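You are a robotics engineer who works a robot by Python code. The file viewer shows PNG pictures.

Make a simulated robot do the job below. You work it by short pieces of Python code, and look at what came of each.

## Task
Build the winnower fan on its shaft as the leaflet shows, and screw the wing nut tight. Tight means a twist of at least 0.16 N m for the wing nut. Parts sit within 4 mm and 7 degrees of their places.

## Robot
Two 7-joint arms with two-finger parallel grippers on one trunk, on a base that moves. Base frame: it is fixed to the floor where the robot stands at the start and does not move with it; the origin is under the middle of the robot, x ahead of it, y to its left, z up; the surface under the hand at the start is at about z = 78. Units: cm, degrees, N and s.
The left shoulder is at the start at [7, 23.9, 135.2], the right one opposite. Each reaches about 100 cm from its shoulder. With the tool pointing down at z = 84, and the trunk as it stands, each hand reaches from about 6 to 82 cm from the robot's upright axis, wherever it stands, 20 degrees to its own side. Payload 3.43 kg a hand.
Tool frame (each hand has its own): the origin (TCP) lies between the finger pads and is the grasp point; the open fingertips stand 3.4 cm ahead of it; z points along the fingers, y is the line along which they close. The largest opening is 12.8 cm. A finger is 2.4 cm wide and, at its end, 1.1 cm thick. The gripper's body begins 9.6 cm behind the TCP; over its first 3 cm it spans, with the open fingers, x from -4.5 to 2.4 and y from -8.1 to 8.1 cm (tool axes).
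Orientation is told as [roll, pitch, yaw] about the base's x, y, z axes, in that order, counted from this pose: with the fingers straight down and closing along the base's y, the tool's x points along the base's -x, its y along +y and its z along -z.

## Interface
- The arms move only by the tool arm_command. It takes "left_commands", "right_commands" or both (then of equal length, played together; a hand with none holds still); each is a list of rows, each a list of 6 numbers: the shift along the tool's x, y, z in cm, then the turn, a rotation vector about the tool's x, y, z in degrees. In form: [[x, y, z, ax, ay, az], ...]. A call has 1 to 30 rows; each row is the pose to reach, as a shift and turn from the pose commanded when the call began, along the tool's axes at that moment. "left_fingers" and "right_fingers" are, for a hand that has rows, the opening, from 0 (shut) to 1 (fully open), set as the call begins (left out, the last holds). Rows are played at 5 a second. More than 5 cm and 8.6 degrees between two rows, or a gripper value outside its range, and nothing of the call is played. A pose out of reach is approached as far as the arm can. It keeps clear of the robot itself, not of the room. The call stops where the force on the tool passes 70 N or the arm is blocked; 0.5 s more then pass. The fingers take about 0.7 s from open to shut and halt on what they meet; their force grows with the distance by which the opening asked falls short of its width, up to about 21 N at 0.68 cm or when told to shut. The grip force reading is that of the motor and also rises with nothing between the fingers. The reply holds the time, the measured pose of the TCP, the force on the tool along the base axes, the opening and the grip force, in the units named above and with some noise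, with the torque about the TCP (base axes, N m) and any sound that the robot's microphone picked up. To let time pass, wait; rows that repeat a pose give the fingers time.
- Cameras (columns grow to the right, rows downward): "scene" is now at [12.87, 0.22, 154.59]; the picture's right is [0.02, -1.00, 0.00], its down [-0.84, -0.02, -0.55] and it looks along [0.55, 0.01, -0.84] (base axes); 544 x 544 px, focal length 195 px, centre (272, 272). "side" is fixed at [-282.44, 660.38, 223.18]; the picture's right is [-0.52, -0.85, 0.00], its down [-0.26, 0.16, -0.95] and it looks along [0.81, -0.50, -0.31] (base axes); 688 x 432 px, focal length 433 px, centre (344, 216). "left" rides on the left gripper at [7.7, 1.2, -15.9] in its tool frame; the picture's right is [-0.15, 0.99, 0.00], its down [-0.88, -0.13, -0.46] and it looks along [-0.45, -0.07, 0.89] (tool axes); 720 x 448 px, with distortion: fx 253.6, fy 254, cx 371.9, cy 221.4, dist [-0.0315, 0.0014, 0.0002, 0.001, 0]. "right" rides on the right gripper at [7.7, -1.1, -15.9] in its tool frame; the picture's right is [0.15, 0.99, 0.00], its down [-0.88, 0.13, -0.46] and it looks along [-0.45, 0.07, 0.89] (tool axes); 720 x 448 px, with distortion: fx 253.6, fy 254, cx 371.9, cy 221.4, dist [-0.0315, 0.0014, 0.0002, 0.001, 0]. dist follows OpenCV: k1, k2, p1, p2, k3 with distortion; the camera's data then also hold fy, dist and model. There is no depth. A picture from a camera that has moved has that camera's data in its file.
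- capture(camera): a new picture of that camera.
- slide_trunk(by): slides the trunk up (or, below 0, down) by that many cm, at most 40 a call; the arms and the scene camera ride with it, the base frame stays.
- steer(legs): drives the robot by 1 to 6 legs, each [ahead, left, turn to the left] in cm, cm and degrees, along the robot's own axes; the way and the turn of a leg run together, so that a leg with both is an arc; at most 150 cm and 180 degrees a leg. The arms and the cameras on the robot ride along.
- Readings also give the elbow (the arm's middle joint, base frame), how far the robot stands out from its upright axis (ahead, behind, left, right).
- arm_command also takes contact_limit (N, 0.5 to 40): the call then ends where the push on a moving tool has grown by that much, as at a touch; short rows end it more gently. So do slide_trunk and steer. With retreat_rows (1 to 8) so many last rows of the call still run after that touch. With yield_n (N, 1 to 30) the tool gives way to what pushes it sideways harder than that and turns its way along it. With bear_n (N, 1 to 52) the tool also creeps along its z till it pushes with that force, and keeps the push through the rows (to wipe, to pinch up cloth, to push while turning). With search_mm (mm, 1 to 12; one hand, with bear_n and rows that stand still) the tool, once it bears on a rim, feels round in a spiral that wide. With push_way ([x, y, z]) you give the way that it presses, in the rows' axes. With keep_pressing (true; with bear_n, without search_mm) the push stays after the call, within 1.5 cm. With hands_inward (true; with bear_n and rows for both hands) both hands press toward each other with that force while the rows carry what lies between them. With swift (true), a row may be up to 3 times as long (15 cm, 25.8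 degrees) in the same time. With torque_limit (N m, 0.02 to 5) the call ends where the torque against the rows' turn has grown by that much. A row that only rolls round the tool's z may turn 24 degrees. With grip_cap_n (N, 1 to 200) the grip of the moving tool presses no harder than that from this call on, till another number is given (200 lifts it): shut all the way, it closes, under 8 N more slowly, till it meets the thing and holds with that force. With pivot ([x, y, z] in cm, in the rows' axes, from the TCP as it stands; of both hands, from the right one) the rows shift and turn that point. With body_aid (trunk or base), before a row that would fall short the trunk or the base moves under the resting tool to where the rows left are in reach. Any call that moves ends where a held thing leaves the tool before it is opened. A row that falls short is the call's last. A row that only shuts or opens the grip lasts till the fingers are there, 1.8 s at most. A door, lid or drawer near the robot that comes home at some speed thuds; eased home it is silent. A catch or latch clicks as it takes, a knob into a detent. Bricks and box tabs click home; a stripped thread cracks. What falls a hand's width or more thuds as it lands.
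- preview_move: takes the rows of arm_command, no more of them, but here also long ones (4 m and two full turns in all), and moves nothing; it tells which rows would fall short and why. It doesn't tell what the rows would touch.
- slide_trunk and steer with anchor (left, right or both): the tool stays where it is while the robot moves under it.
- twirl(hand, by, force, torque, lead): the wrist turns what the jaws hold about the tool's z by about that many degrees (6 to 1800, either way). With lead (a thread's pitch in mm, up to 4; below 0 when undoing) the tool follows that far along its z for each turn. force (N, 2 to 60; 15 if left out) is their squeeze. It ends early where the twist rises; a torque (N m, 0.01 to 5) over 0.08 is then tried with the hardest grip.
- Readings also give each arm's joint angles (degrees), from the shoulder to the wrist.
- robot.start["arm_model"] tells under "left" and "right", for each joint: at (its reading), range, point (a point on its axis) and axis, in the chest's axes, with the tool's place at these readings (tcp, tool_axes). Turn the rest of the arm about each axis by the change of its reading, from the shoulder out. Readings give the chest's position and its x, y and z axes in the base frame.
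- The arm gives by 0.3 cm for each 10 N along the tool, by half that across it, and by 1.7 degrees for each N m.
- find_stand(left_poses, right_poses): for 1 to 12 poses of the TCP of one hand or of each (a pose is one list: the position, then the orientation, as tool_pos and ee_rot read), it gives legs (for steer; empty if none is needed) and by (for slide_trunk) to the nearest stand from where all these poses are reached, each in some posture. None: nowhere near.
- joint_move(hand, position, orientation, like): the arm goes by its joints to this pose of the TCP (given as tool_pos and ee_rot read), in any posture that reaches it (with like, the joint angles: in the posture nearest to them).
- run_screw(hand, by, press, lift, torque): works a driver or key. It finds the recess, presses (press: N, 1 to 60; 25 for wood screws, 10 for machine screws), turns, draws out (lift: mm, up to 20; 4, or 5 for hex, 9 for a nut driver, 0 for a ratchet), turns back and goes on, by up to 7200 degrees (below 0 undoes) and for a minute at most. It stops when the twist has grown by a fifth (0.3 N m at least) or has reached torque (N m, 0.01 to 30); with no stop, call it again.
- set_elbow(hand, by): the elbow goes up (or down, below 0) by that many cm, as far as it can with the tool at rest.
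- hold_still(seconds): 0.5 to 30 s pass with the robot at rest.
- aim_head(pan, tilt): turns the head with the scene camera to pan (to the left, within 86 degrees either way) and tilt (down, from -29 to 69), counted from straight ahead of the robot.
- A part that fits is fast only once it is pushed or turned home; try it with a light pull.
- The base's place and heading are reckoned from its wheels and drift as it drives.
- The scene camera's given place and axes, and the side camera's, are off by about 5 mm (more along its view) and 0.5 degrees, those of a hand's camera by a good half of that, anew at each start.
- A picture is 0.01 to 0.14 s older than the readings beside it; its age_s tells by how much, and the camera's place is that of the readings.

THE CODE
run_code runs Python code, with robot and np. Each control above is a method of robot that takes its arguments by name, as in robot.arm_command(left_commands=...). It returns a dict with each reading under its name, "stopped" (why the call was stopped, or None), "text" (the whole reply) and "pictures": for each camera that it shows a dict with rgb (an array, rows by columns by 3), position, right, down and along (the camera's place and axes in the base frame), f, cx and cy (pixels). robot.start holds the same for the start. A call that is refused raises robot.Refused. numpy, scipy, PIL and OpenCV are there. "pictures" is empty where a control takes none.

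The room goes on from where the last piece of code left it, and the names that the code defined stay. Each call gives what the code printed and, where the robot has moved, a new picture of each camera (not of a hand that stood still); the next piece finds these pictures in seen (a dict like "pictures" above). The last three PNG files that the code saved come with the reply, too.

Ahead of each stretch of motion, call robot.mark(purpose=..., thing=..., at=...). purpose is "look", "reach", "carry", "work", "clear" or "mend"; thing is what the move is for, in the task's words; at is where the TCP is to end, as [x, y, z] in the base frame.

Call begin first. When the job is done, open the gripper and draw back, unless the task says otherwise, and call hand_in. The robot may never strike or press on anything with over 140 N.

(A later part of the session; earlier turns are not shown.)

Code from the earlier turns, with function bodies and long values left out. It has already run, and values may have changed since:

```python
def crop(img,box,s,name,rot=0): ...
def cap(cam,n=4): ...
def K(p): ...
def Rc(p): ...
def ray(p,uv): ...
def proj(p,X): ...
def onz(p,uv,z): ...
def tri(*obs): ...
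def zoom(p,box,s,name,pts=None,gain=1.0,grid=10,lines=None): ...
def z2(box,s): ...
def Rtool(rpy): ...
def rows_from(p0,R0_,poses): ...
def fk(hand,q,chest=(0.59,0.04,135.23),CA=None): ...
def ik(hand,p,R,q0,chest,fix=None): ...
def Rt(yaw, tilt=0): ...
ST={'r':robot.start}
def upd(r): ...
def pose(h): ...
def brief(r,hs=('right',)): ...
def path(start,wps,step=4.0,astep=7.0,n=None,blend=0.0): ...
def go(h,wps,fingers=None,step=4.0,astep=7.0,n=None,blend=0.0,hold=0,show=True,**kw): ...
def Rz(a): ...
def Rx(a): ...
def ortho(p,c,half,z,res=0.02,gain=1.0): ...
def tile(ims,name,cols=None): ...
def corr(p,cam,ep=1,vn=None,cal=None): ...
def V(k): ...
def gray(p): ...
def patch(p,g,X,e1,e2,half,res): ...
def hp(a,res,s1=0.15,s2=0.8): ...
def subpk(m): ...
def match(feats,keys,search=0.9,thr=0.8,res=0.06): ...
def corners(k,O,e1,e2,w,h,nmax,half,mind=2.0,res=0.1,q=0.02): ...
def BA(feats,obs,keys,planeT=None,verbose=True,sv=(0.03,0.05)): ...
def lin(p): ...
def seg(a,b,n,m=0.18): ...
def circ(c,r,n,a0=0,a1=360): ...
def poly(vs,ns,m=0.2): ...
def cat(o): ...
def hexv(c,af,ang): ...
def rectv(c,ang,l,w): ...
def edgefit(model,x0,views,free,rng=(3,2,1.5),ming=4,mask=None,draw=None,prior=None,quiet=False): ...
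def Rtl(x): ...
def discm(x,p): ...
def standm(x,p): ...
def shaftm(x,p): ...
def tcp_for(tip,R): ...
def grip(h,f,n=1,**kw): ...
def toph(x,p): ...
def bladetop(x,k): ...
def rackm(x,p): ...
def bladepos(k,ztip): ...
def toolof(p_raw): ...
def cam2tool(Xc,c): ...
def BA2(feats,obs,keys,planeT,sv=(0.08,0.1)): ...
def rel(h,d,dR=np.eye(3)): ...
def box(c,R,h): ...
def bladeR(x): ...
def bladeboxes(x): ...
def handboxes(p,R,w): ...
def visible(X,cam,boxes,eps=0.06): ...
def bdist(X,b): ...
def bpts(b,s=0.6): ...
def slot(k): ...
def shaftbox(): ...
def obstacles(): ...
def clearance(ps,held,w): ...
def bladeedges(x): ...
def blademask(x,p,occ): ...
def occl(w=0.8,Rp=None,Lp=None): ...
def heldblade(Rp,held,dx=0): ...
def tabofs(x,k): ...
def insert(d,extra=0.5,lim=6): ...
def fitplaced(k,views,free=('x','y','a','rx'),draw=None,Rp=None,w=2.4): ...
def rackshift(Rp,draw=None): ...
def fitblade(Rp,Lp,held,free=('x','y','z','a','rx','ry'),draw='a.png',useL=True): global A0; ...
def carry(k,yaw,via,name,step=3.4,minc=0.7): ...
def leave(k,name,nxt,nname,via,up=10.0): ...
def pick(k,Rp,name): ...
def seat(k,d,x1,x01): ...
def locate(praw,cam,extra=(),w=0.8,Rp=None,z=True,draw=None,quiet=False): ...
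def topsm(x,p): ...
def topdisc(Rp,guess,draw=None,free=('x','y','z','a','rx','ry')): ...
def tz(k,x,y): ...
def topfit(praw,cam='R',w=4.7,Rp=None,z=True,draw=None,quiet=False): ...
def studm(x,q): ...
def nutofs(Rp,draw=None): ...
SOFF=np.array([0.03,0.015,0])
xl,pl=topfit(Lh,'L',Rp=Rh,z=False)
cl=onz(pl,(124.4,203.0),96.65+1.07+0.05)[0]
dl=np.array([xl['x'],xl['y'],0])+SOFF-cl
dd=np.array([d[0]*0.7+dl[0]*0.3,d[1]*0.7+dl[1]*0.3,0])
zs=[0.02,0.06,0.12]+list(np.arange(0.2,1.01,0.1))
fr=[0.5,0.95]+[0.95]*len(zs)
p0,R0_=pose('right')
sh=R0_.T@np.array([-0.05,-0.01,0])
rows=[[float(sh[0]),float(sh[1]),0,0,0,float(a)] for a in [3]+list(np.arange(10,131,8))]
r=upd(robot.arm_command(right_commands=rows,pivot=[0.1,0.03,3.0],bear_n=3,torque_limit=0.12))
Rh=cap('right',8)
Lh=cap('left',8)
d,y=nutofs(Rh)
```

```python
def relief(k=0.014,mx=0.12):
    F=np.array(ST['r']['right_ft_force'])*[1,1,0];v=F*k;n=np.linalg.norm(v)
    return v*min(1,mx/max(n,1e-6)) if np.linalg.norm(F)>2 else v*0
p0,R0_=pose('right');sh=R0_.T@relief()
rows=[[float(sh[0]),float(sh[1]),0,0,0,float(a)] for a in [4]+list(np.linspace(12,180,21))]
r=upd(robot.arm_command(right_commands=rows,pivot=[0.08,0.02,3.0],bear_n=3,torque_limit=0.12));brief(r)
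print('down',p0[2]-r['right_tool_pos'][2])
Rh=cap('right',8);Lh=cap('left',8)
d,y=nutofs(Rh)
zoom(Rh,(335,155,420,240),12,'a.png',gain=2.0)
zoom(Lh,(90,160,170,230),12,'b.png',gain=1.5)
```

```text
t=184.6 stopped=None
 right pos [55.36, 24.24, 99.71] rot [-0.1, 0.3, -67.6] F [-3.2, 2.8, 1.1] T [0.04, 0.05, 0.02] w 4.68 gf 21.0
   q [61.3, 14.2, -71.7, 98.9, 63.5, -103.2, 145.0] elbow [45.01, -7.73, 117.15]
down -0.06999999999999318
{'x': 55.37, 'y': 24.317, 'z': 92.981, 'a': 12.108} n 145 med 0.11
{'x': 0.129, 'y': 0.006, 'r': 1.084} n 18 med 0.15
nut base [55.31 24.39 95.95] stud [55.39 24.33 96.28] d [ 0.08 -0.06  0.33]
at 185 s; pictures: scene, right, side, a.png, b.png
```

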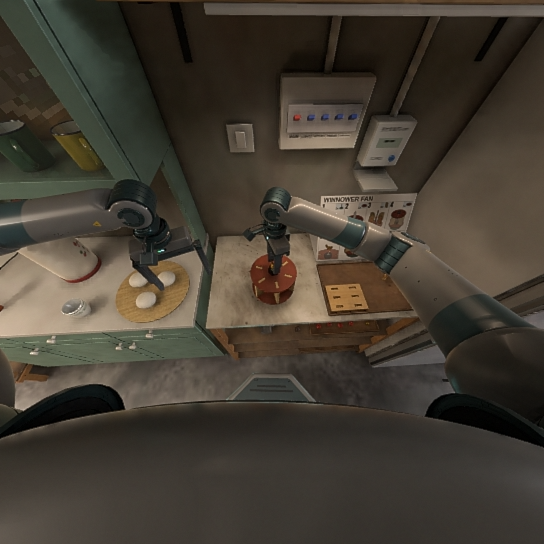

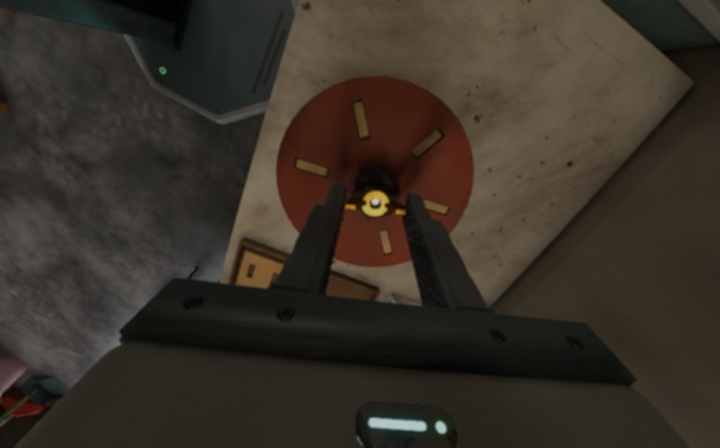

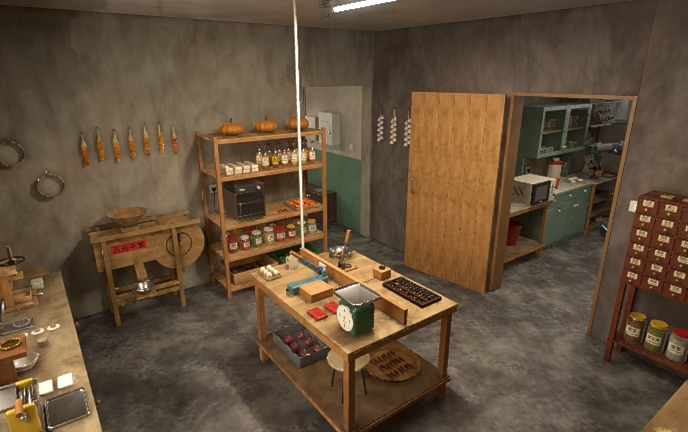

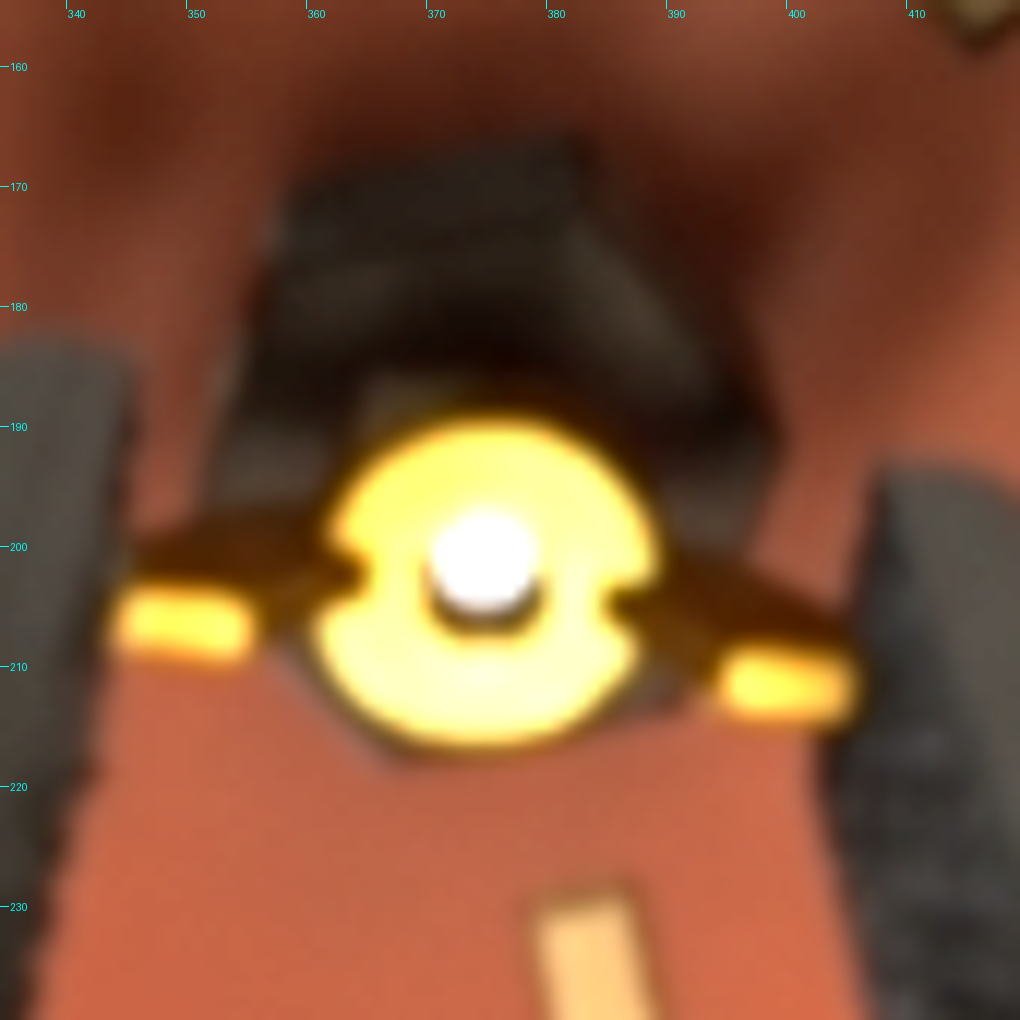

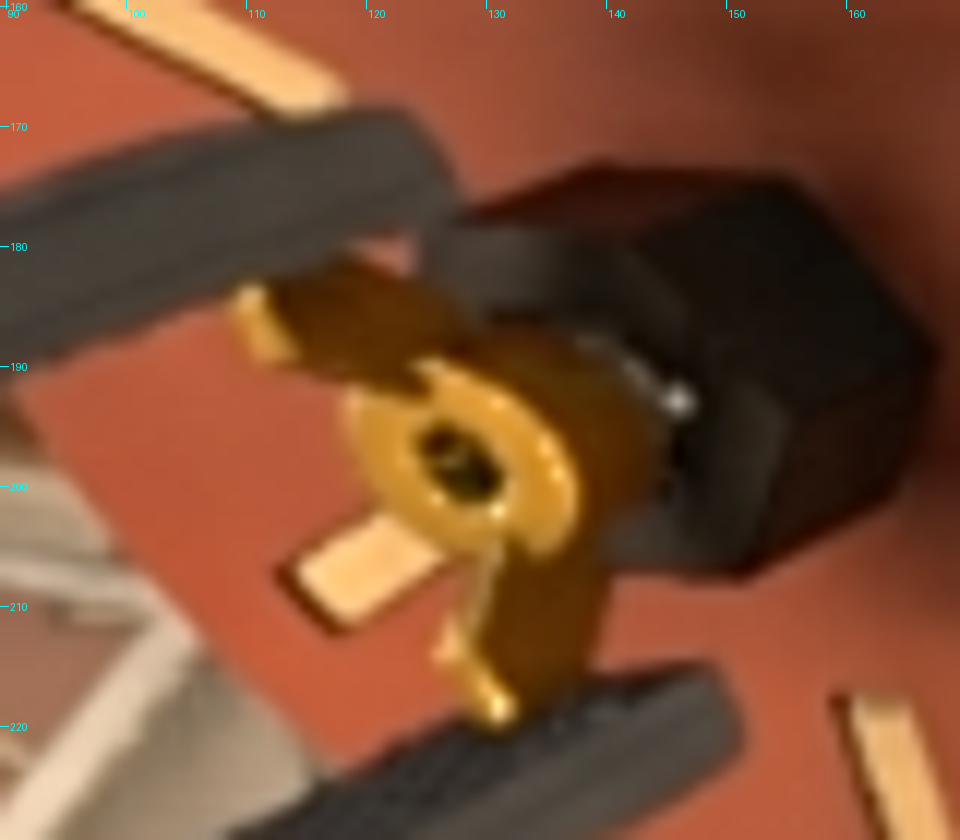

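```python
p0,R0_=pose('right');sh=R0_.T@relief()
rows=[[float(sh[0]),float(sh[1]),-z,0,0,0] for z in (0.05,0.1,0.15,0.2,0.2,0.2)]
r=upd(robot.arm_command(right_commands=rows));brief(r)
print('up',r['right_tool_pos'][2]-p0[2],[l for l in r['text'].split('\n') if 'mean' in l])
Rh=cap('right',6);d,y=nutofs(Rh)
```

```text
t=185.9 stopped=None
 right pos [55.36, 24.25, 99.71] rot [-0.2, 0.3, -67.7] F [-4.4, 1.7, -0.5] T [0.07, 0.06, 0.03] w 4.68 gf 20.9
   q [61.3, 14.2, -71.6, 99.0, 63.5, -103.3, 145.1] elbow [45.01, -7.73, 117.15]
up 0.0 ['left_mean force: [0.44, 0.23, -0.05]', 'right_mean force: [-3.48, 1.95, -0.06]']
{'x': 55.372, 'y': 24.316, 'z': 92.985, 'a': 12.555} n 146 med 0.12
{'x': 0.129, 'y': 0.009, 'r': 1.083} n 18 med 0.17
nut base [55.32 24.39 95.95] stud [55.39 24.33 96.28] d [ 0.07 -0.07  0.33]
at 186 s; pictures: scene, side
```

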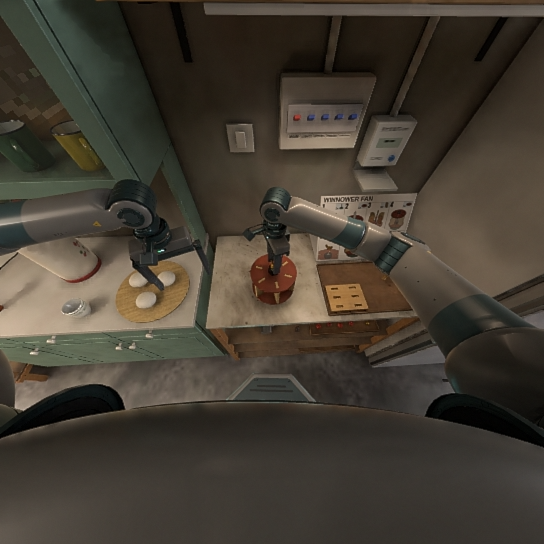

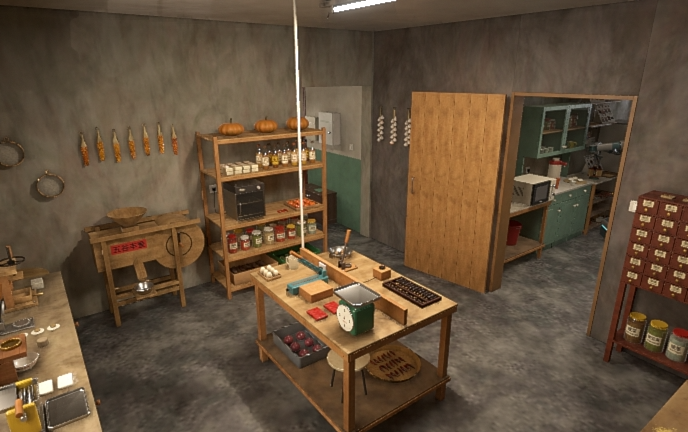

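```python
p0,R0_=pose('right')
rows=[[0,0,-z,0,0,0] for z in (0.05,0.1,0.15,0.2,0.25,0.3,0.3,0.3)]
r=upd(robot.arm_command(right_commands=rows,contact_limit=3));brief(r)
print('up',r['right_tool_pos'][2]-p0[2],[l for l in r['text'].split('\n') if 'mean' in l])
Rh=cap('right',6);d,y=nutofs(Rh)
```

```text
t=187.2 stopped=stopped in row 4 (right hand): the force on the tool changed by as much as was asked; the commanded pose now lies on the row's line, as far along as the tool got
 right pos [55.36, 24.25, 99.71] rot [-0.1, 0.2, -67.7] F [-1.7, 0.6, -0.1] T [0.07, 0.02, 0.04] w 4.68 gf 21.1
   q [61.2, 14.1, -71.6, 99.0, 63.4, -103.4, 145.2] elbow [44.96, -7.73, 116.91]
up 0.0 []
{'x': 55.474, 'y': 24.376, 'z': 93.059, 'a': 12.612} n 146 med 0.13
{'x': 0.13, 'y': 0.01, 'r': 1.083} n 18 med 0.16
nut base [55.42 24.46 96.02] stud [55.5  24.39 96.36] d [ 0.08 -0.07  0.34]
at 187 s; pictures: scene, side
```

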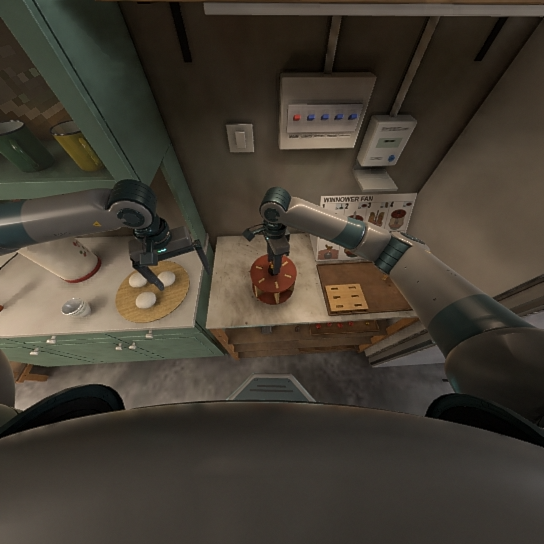

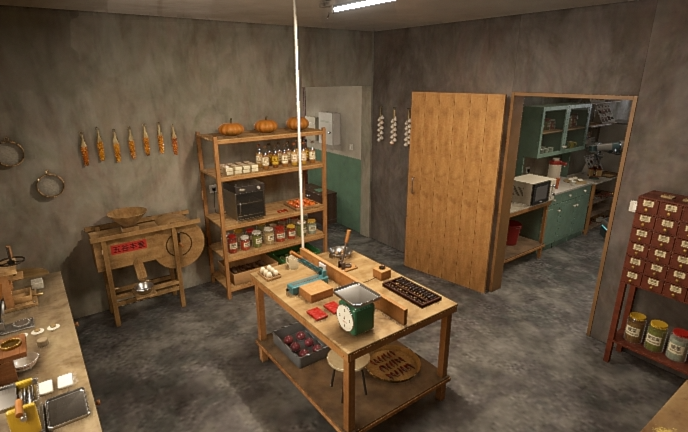

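```python
def back(shift=(0,0,0),ang=180):
    p0,R0_=pose('right');sh=[float(v) for v in R0_.T@np.array(shift,float)]
    A=[8,28]+list(np.linspace(51,ang-13,int(np.ceil((ang-64)/23.5))+1))+[ang]
    rows=[[0.]*6]+[sh+[0,0,-float(a)] for a in A]
    return upd(robot.arm_command(right_commands=rows,right_fingers=0.48))
def axisofs(Rp,w=6.1):
    x,p=topfit(Rp,Rp=Rp,w=w,quiet=True);pt,Rr=toolof(Rp)
    ax=np.array([x['x'],x['y'],x['z']+2.21])+SOFF
    return ax-(pt+Rr@[0,0,3.4]),x,p   # hub top centre minus the fingertips' middle
Rh=cap('right',6);e,x,p=axisofs(Rh,4.7);print(e)
r=back([e[0],e[1],0.25]);brief(r)
Rh=cap('right',8);Lh=cap('left',8);e,x,p=axisofs(Rh);print(e,x)
zoom(Rh,(325,150,430,245),10,'a.png',gain=2.0)
zoom(Lh,(90,160,170,230),12,'b.png',gain=1.5)
```

```text
[ 0.05  0.06 -1.08]
t=190.0 stopped=None
 right pos [55.19, 24.23, 99.79] rot [0.1, 0.0, 112.4] F [-0.6, -0.7, 0.8] T [-0.02, -0.01, -0.02] w 6.17 gf 0.1
   q [77.2, 16.1, -92.5, 99.2, 76.6, -86.1, -28.1] elbow [48.35, -8.78, 126.37]
[-0.02  0.07 -1.28] {'x': np.float64(55.35632923254165), 'y': np.float64(24.313277559343636), 'z': np.float64(92.96627270936189), 'a': np.float64(12.684805004086092)}
at 190 s; pictures: scene, right, side, a.png, b.png
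```

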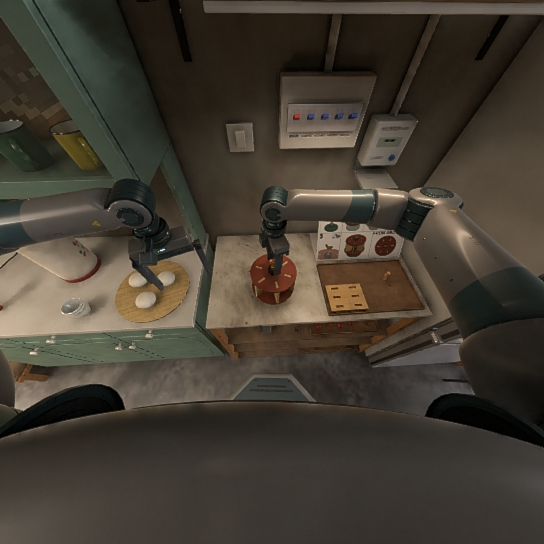

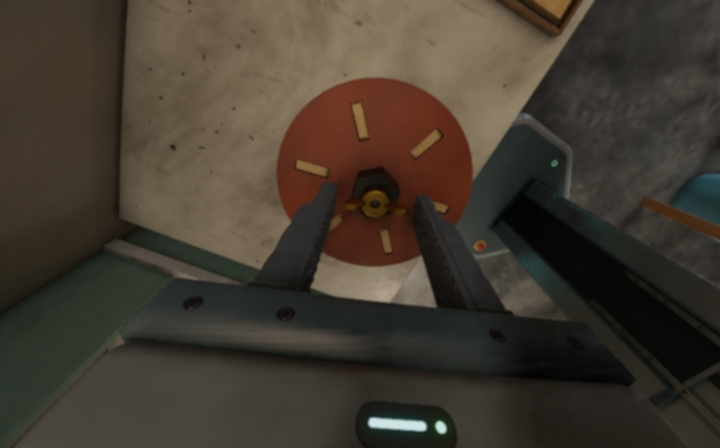

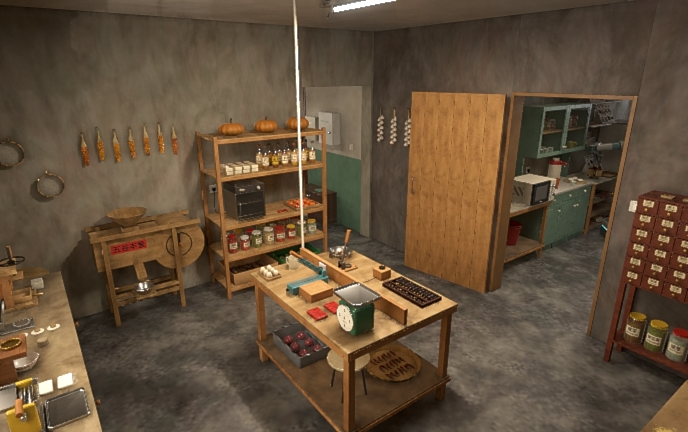

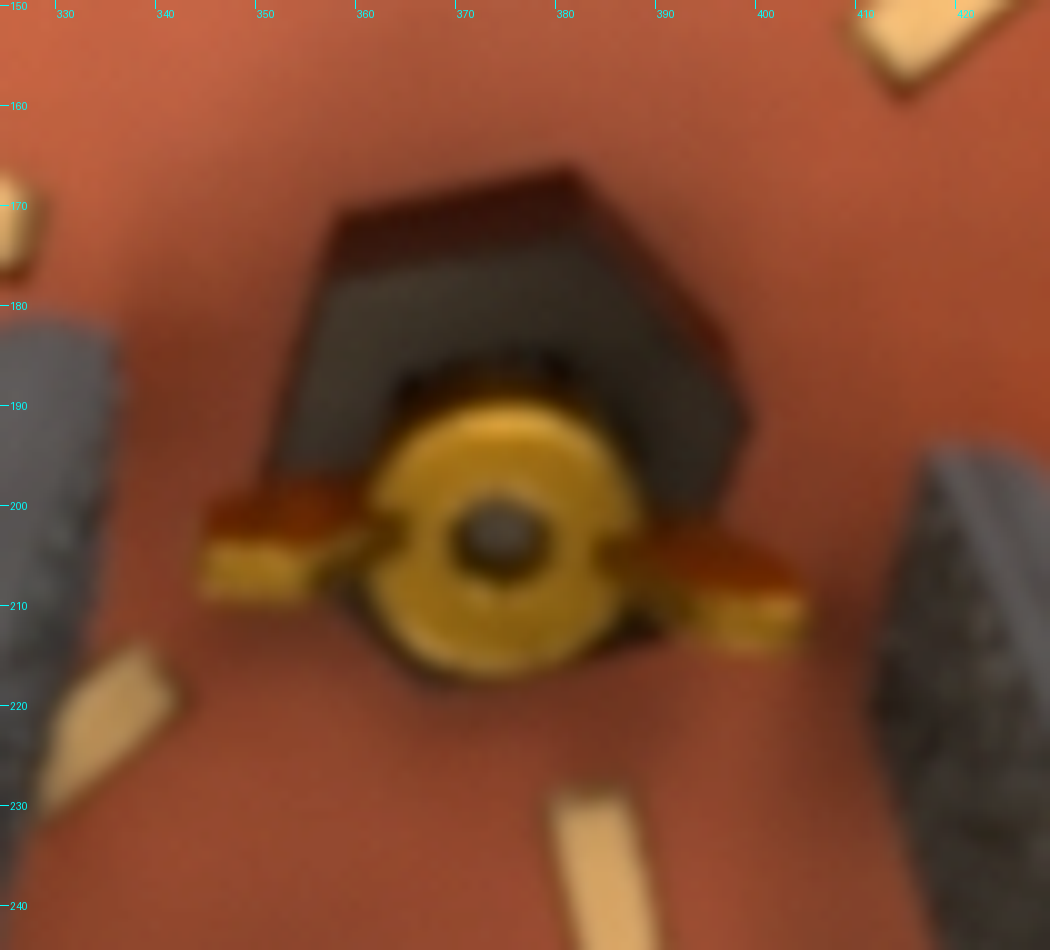

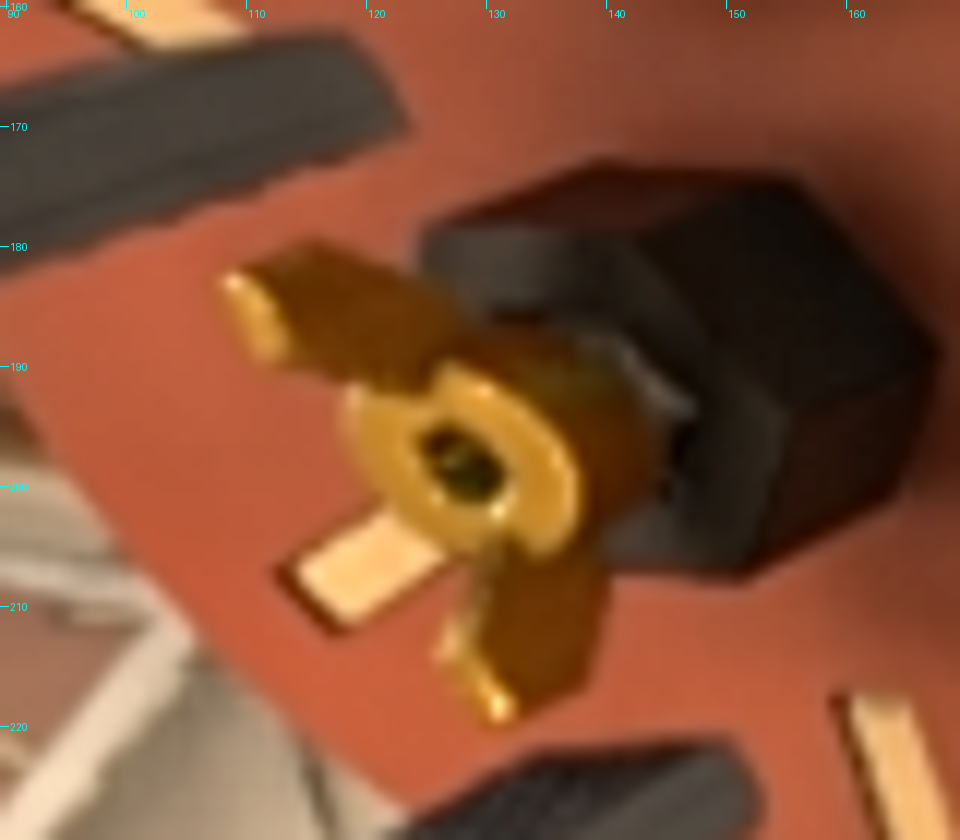

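```python
def nutz(Lp,z0,Rp=None,draw=None):
    xl,pl=topfit(Lp,'L',Rp=Rp,w=6.1,z=False,quiet=True);c=np.array([xl['x'],xl['y'],0])+SOFF
    def m(y,q): return cat([circ((c[0],c[1],y['z']),1.08,36),circ((c[0],c[1],y['z']),0.41,14)])
    y=edgefit(m,dict(z=z0),[pl],['z'],rng=(2,1.5,1.25),draw=draw,quiet=True);return y['z'],xl['a']
def fwd(ang=180,rate=21,lim=0.12):
    n=int(np.ceil((ang-16)/rate));A=[8]+list(np.linspace(8,ang-8,n+1)[1:])+[ang]
    rows=[[0.]*6]+[[0,0,0,0,0,float(a)] for a in A]
    return upd(robot.arm_command(right_commands=rows,right_fingers=0.0,torque_limit=lim))
NZT,a_=nutz(Lh,97.1,Rh,'c.png');print('boss top',NZT,a_)
LOG=[]
def cycle():
    global NZT,Rh,Lh
    y0=ST['r']['right_joint angles'][6]
    r=fwd();print('fwd',r['stopped'],r['right_tool_pos'],r['right_ee_rot'],'F',r['right_ft_force'],'T',r['right_wrist_torque'],'w',r['right_grip_width'],[l for l in r['text'].split('\n') if 'sound' in l or 'heard' in l])
    if r['stopped'] or not 4.4<r['right_grip_width']<4.9: return False
    e=LOG[-1] if LOG else np.zeros(3)
    r=back([0.6*e[0],0.6*e[1],e[2]])
    Rh=cap('right',4);Lh=cap('left',6);e,x,p=axisofs(Rh);NZT,a_=nutz(Lh,NZT-0.06,Rh)
    gap=NZT-1.07-95.21;e[2]=np.clip(e[2]+gap+0.55,-0.15,0.15)*0.7-0.06;LOG.append(e)
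    print('back',r['stopped'],r['right_tool_pos'],r['right_ee_rot'],'q',r['right_joint angles'],'next corr',e,'boss top',round(NZT,3),'gap',round(gap,3),'disc angle',round(a_,1),round(x['a'],1))
    return r['stopped'] is None
robot.mark(purpose='work',thing='wing nut',at=[55.2,24.3,99.1])
cycle()
zoom(Rh,(325,150,430,245),8,'a.png',gain=2.0)
```

```text
boss top 96.78364551200701 12.58257910434291
fwd None [55.33, 24.32, 99.79] [-0.1, -0.1, -67.6] F [-1.3, 2.5, -0.3] T [0.0, 0.15, -0.01] w 4.69 []
back None [55.28, 24.33, 99.89] [0.1, 0.2, 112.0] q [76.2, 16.0, -91.7, 99.0, 75.8, -86.7, -28.2] next corr [-0.05  0.02 -0.16] boss top 96.727 gap 0.447 disc angle 12.6 12.6
at 196 s; pictures: scene, side, c.png, a.png
```

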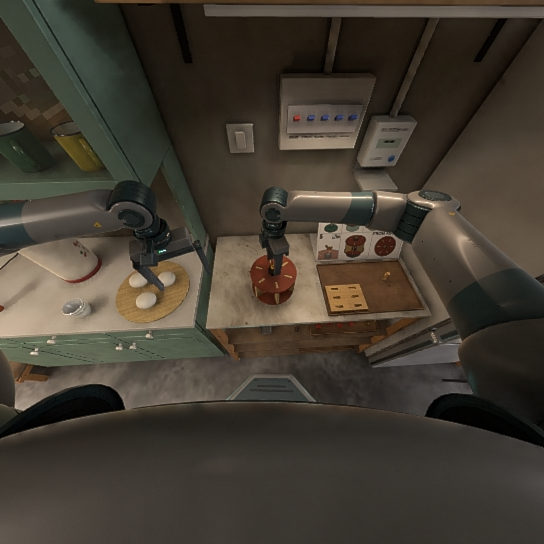

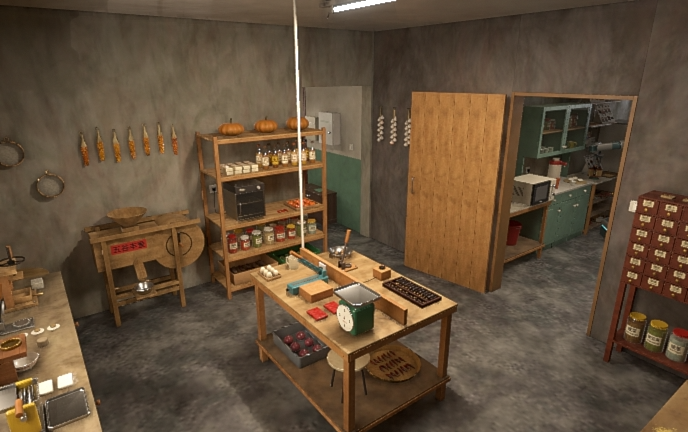

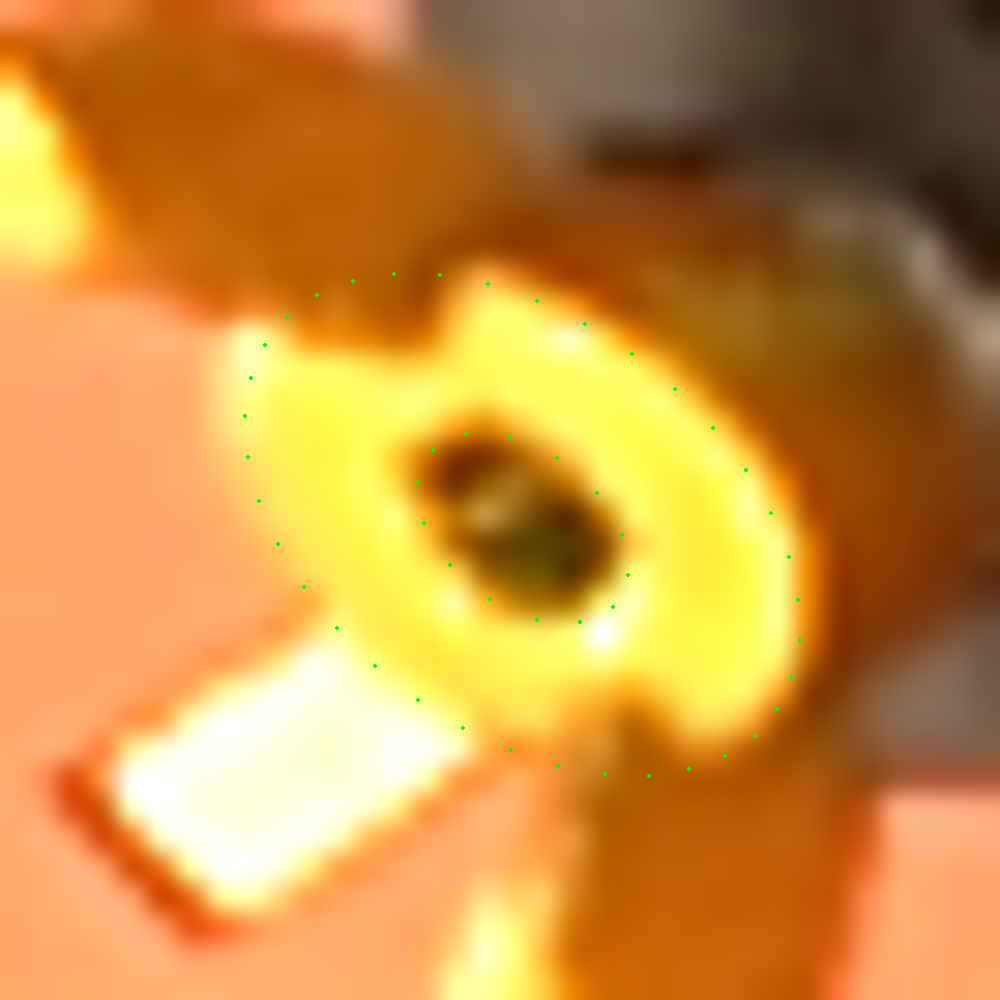

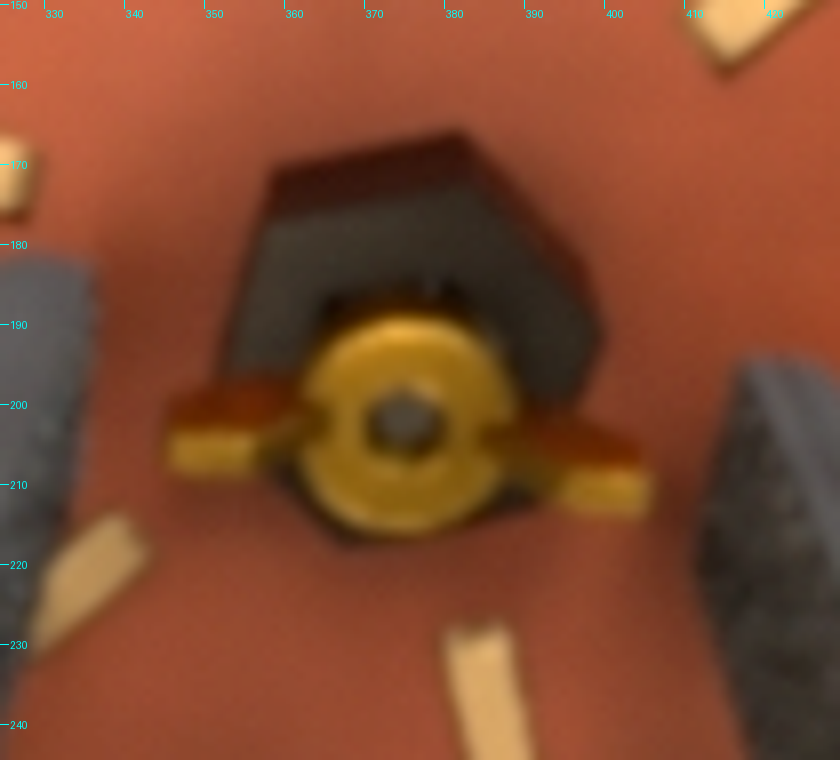

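```python
def showgap(name='b.png'):
    xl,pl=topfit(Lh,'L',Rp=Rh,w=6.1,z=False,quiet=True);c=np.array([xl['x'],xl['y'],0])+SOFF
    zoom(pl,(105,170,170,225),16,name,gain=2.2,lines=[proj(pl,circ((c[0],c[1],z),1.08,37,0,370)[0]) for z in (NZT,NZT-1.07)]+[proj(pl,np.vstack([h,h[:1]])) for h in [hexv((xl['x'],xl['y'],95.21),3.8,xl['a'])]])
showgap('c.png')
for i in range(3):
    if not cycle(): break
showgap()
zoom(Rh,(325,150,430,245),8,'a.png',gain=2.0)
```

```text
fwd None [55.31, 24.25, 99.83] [-0.1, -0.1, -67.9] F [-3.3, 1.5, -2.1] T [0.04, 0.17, 0.01] w 4.65 []
back None [55.36, 24.22, 99.8] [-0.1, 0.0, 112.1] q [76.6, 16.1, -92.4, 99.1, 75.9, -86.0, -28.1] next corr [ 0.02 -0.02 -0.16] boss top 96.654 gap 0.374 disc angle 12.6 12.8
fwd None [55.35, 24.3, 99.77] [-0.1, -0.2, -68.0] F [-0.1, 0.8, 0.5] T [-0.05, 0.12, 0.0] w 4.64 []
back None [55.39, 24.32, 99.66] [-0.1, 0.1, 112.2] q [76.4, 16.0, -92.6, 98.9, 75.7, -85.7, -28.2] next corr [-0.09 -0.   -0.16] boss top 96.595 gap 0.315 disc angle 12.6 12.5
fwd None [55.24, 24.31, 99.61] [-0.1, -0.2, -68.0] F [-2.2, 0.4, 0.2] T [0.04, 0.0, 0.05] w 4.67 []
back None [55.25, 24.24, 99.4] [0.0, 0.1, 112.0] q [76.4, 16.1, -92.7, 99.1, 75.8, -85.7, -27.9] next corr [ 0.11  0.03 -0.13] boss top 96.515 gap 0.235 disc angle 12.6 12.6
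at 213 s; pictures: scene, right, side, c.png, b.png, a.png
```

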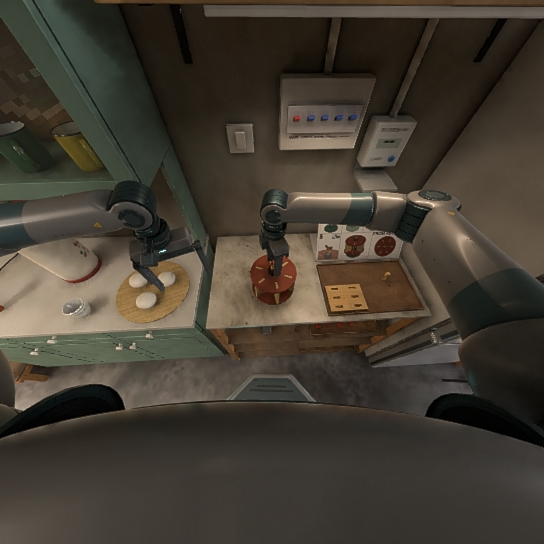

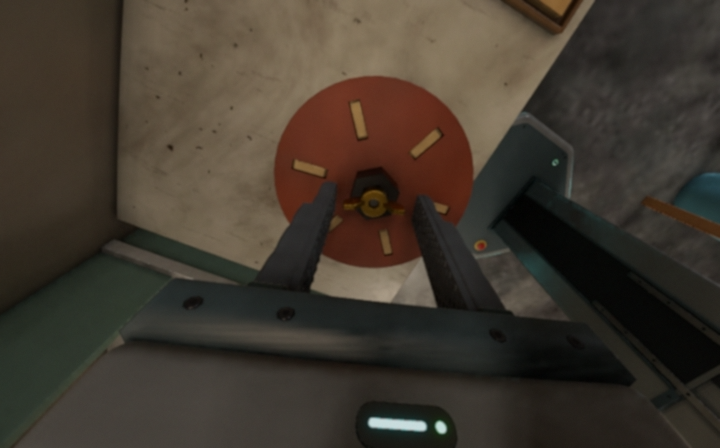

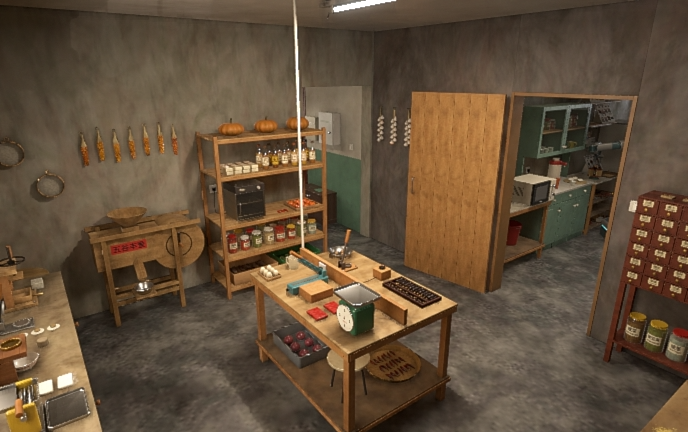

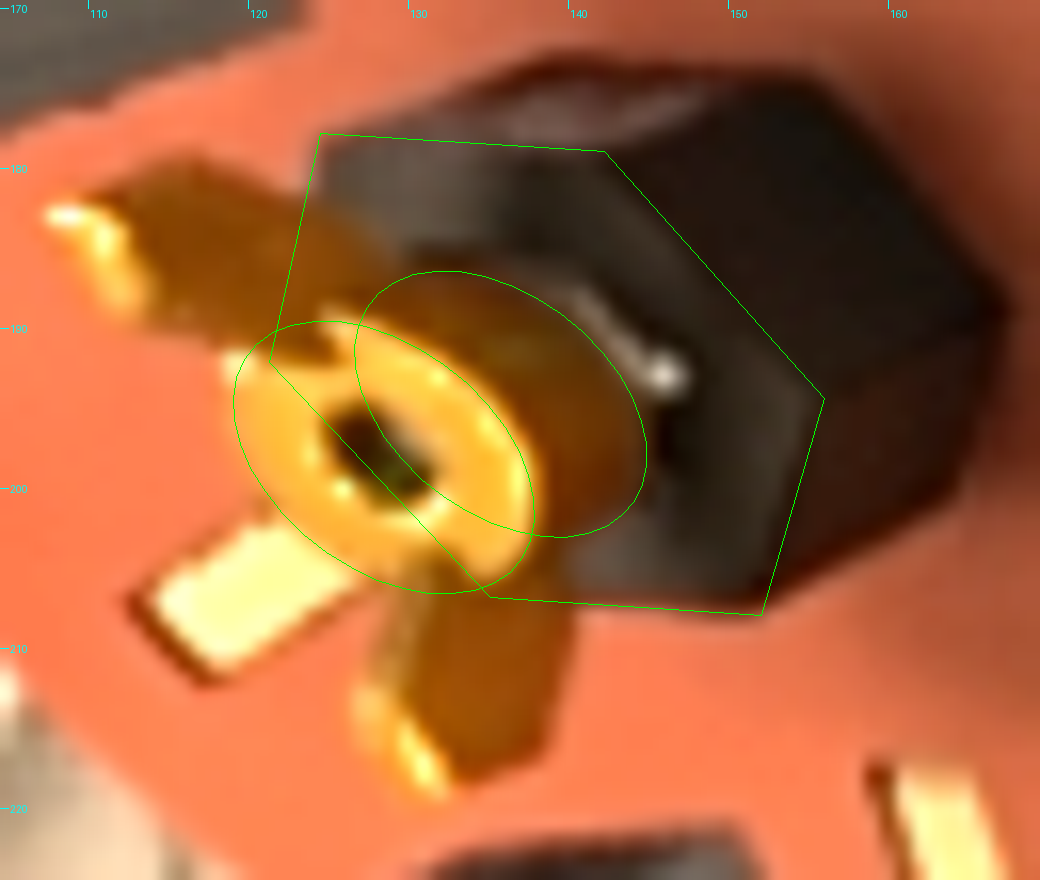

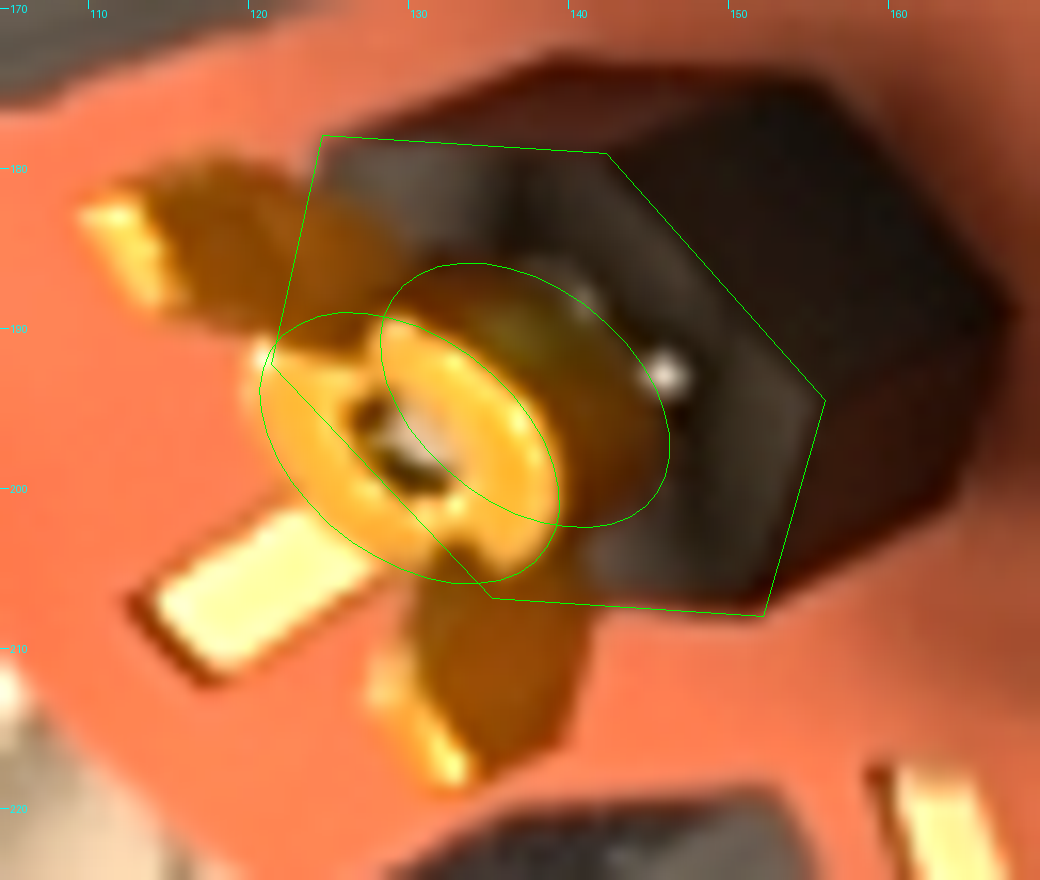

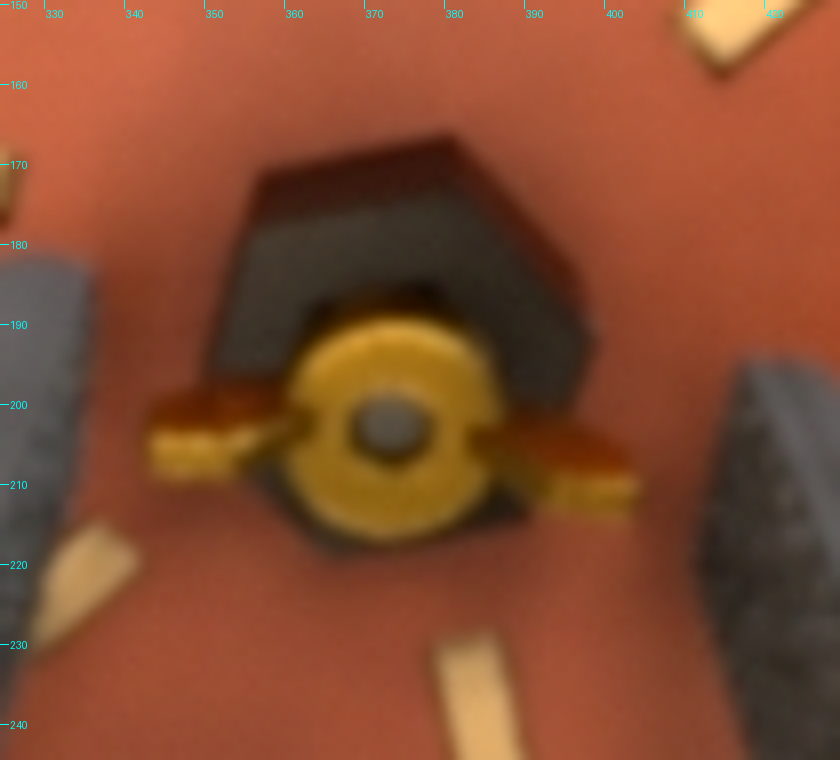

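```python
LOG[-1][2]=-0.07
ok=cycle()
fwd.__defaults__=(180,8,0.1)
n=0
while ok and n<5:
    LOG[-1][2]=-0.06 if ST['r']['right_tool_pos'][2]>99.15 else 0.0
    ok=cycle();n+=1
print(ST['r']['text'])
Rh=cap('right',6);Lh=cap('left',6);NZT,a_=nutz(Lh,NZT-0.03,Rh);print(NZT,a_)
showgap();zoom(Rh,(325,150,430,245),8,'a.png',gain=2.0)
```

```text
fwd None [55.25, 24.21, 99.49] [0.0, 0.0, -67.8] F [-2.7, -0.6, -0.4] T [-0.02, 0.18, 0.04] w 4.69 []
back None [55.4, 24.38, 99.21] [-0.1, 0.3, 112.0] q [76.8, 15.8, -93.1, 98.6, 76.0, -85.4, -28.1] next corr [-0.13 -0.09 -0.04] boss top 96.474 gap 0.194 disc angle 12.6 12.5
fwd None [55.3, 24.26, 99.22] [0.0, -0.2, -67.9] F [-3.1, -0.4, 0.0] T [-0.02, 0.16, 0.07] w 4.68 []
back None [55.43, 23.98, 99.3] [-0.1, 0.0, 112.3] q [76.5, 16.2, -92.9, 99.0, 75.9, -85.5, -28.2] next corr [ 0.04  0.14 -0.08] boss top 96.407 gap 0.127 disc angle 12.6 12.4
fwd stopped in row 7 (right hand): the torque grew by the amount asked; the commanded pose is now the measured one [55.45, 24.01, 99.31] [-0.2, -0.1, 80.8] F [-0.2, 0.9, 0.0] T [-0.04, -0.05, -0.15] w 4.68 []
clock: 229.5
left_tool_pos: [43.91, 50.82, 107.89]
left_ee_rot: [-0.2, 0.2, 25.3]
left_ft_force: [-0.1, 0.5, -0.6]
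left_wrist_torque: [0.02, 0.0, 0.01]
left_grip_width: 12.79
left_gripper_force: 0.0
left_joint angles: [76.5, 58.3, -82.3, 134.1, -97.9, 92.0, -79.8]
left_elbow: [31.56, 82.08, 131.07]
right_tool_pos: [55.45, 24.01, 99.31]
right_ee_rot: [-0.2, -0.1, 80.8]
right_ft_force: [-0.2, 0.9, 0.0]
right_wrist_torque: [-0.04, -0.05, -0.15]
right_grip_width: 4.68
right_gripper_force: 21.6
right_joint angles: [74.7, 16.2, -90.4, 99.2, 74.3, -87.6, 2.8]
right_elbow: [47.8, -9.0, 124.91]
right joints allow a turn about the tool's z of: [180.0, -170.0]
trunk travel left (down, up): [-84.4, 9.6]
robot x, y, heading: [0.04, 23.42, 0.4]
stands out: [62.0, 29.9, 66.0, 38.5]
chest position: [0.69, 23.75, 136.49]
chest axes: [[1.0, 0.0052, -0.004], [-0.0052, 1.0, -0.0012], [0.004, 0.0012, 1.0]]
head pan, tilt: [1.1, 56.5]
stopped in row 7 (right hand): the torque grew by the amount asked; the commanded pose is now the measured one
96.4064959818286 12.618867694308095
at 230 s; pictures: scene, right, side, b.png, a.png
```

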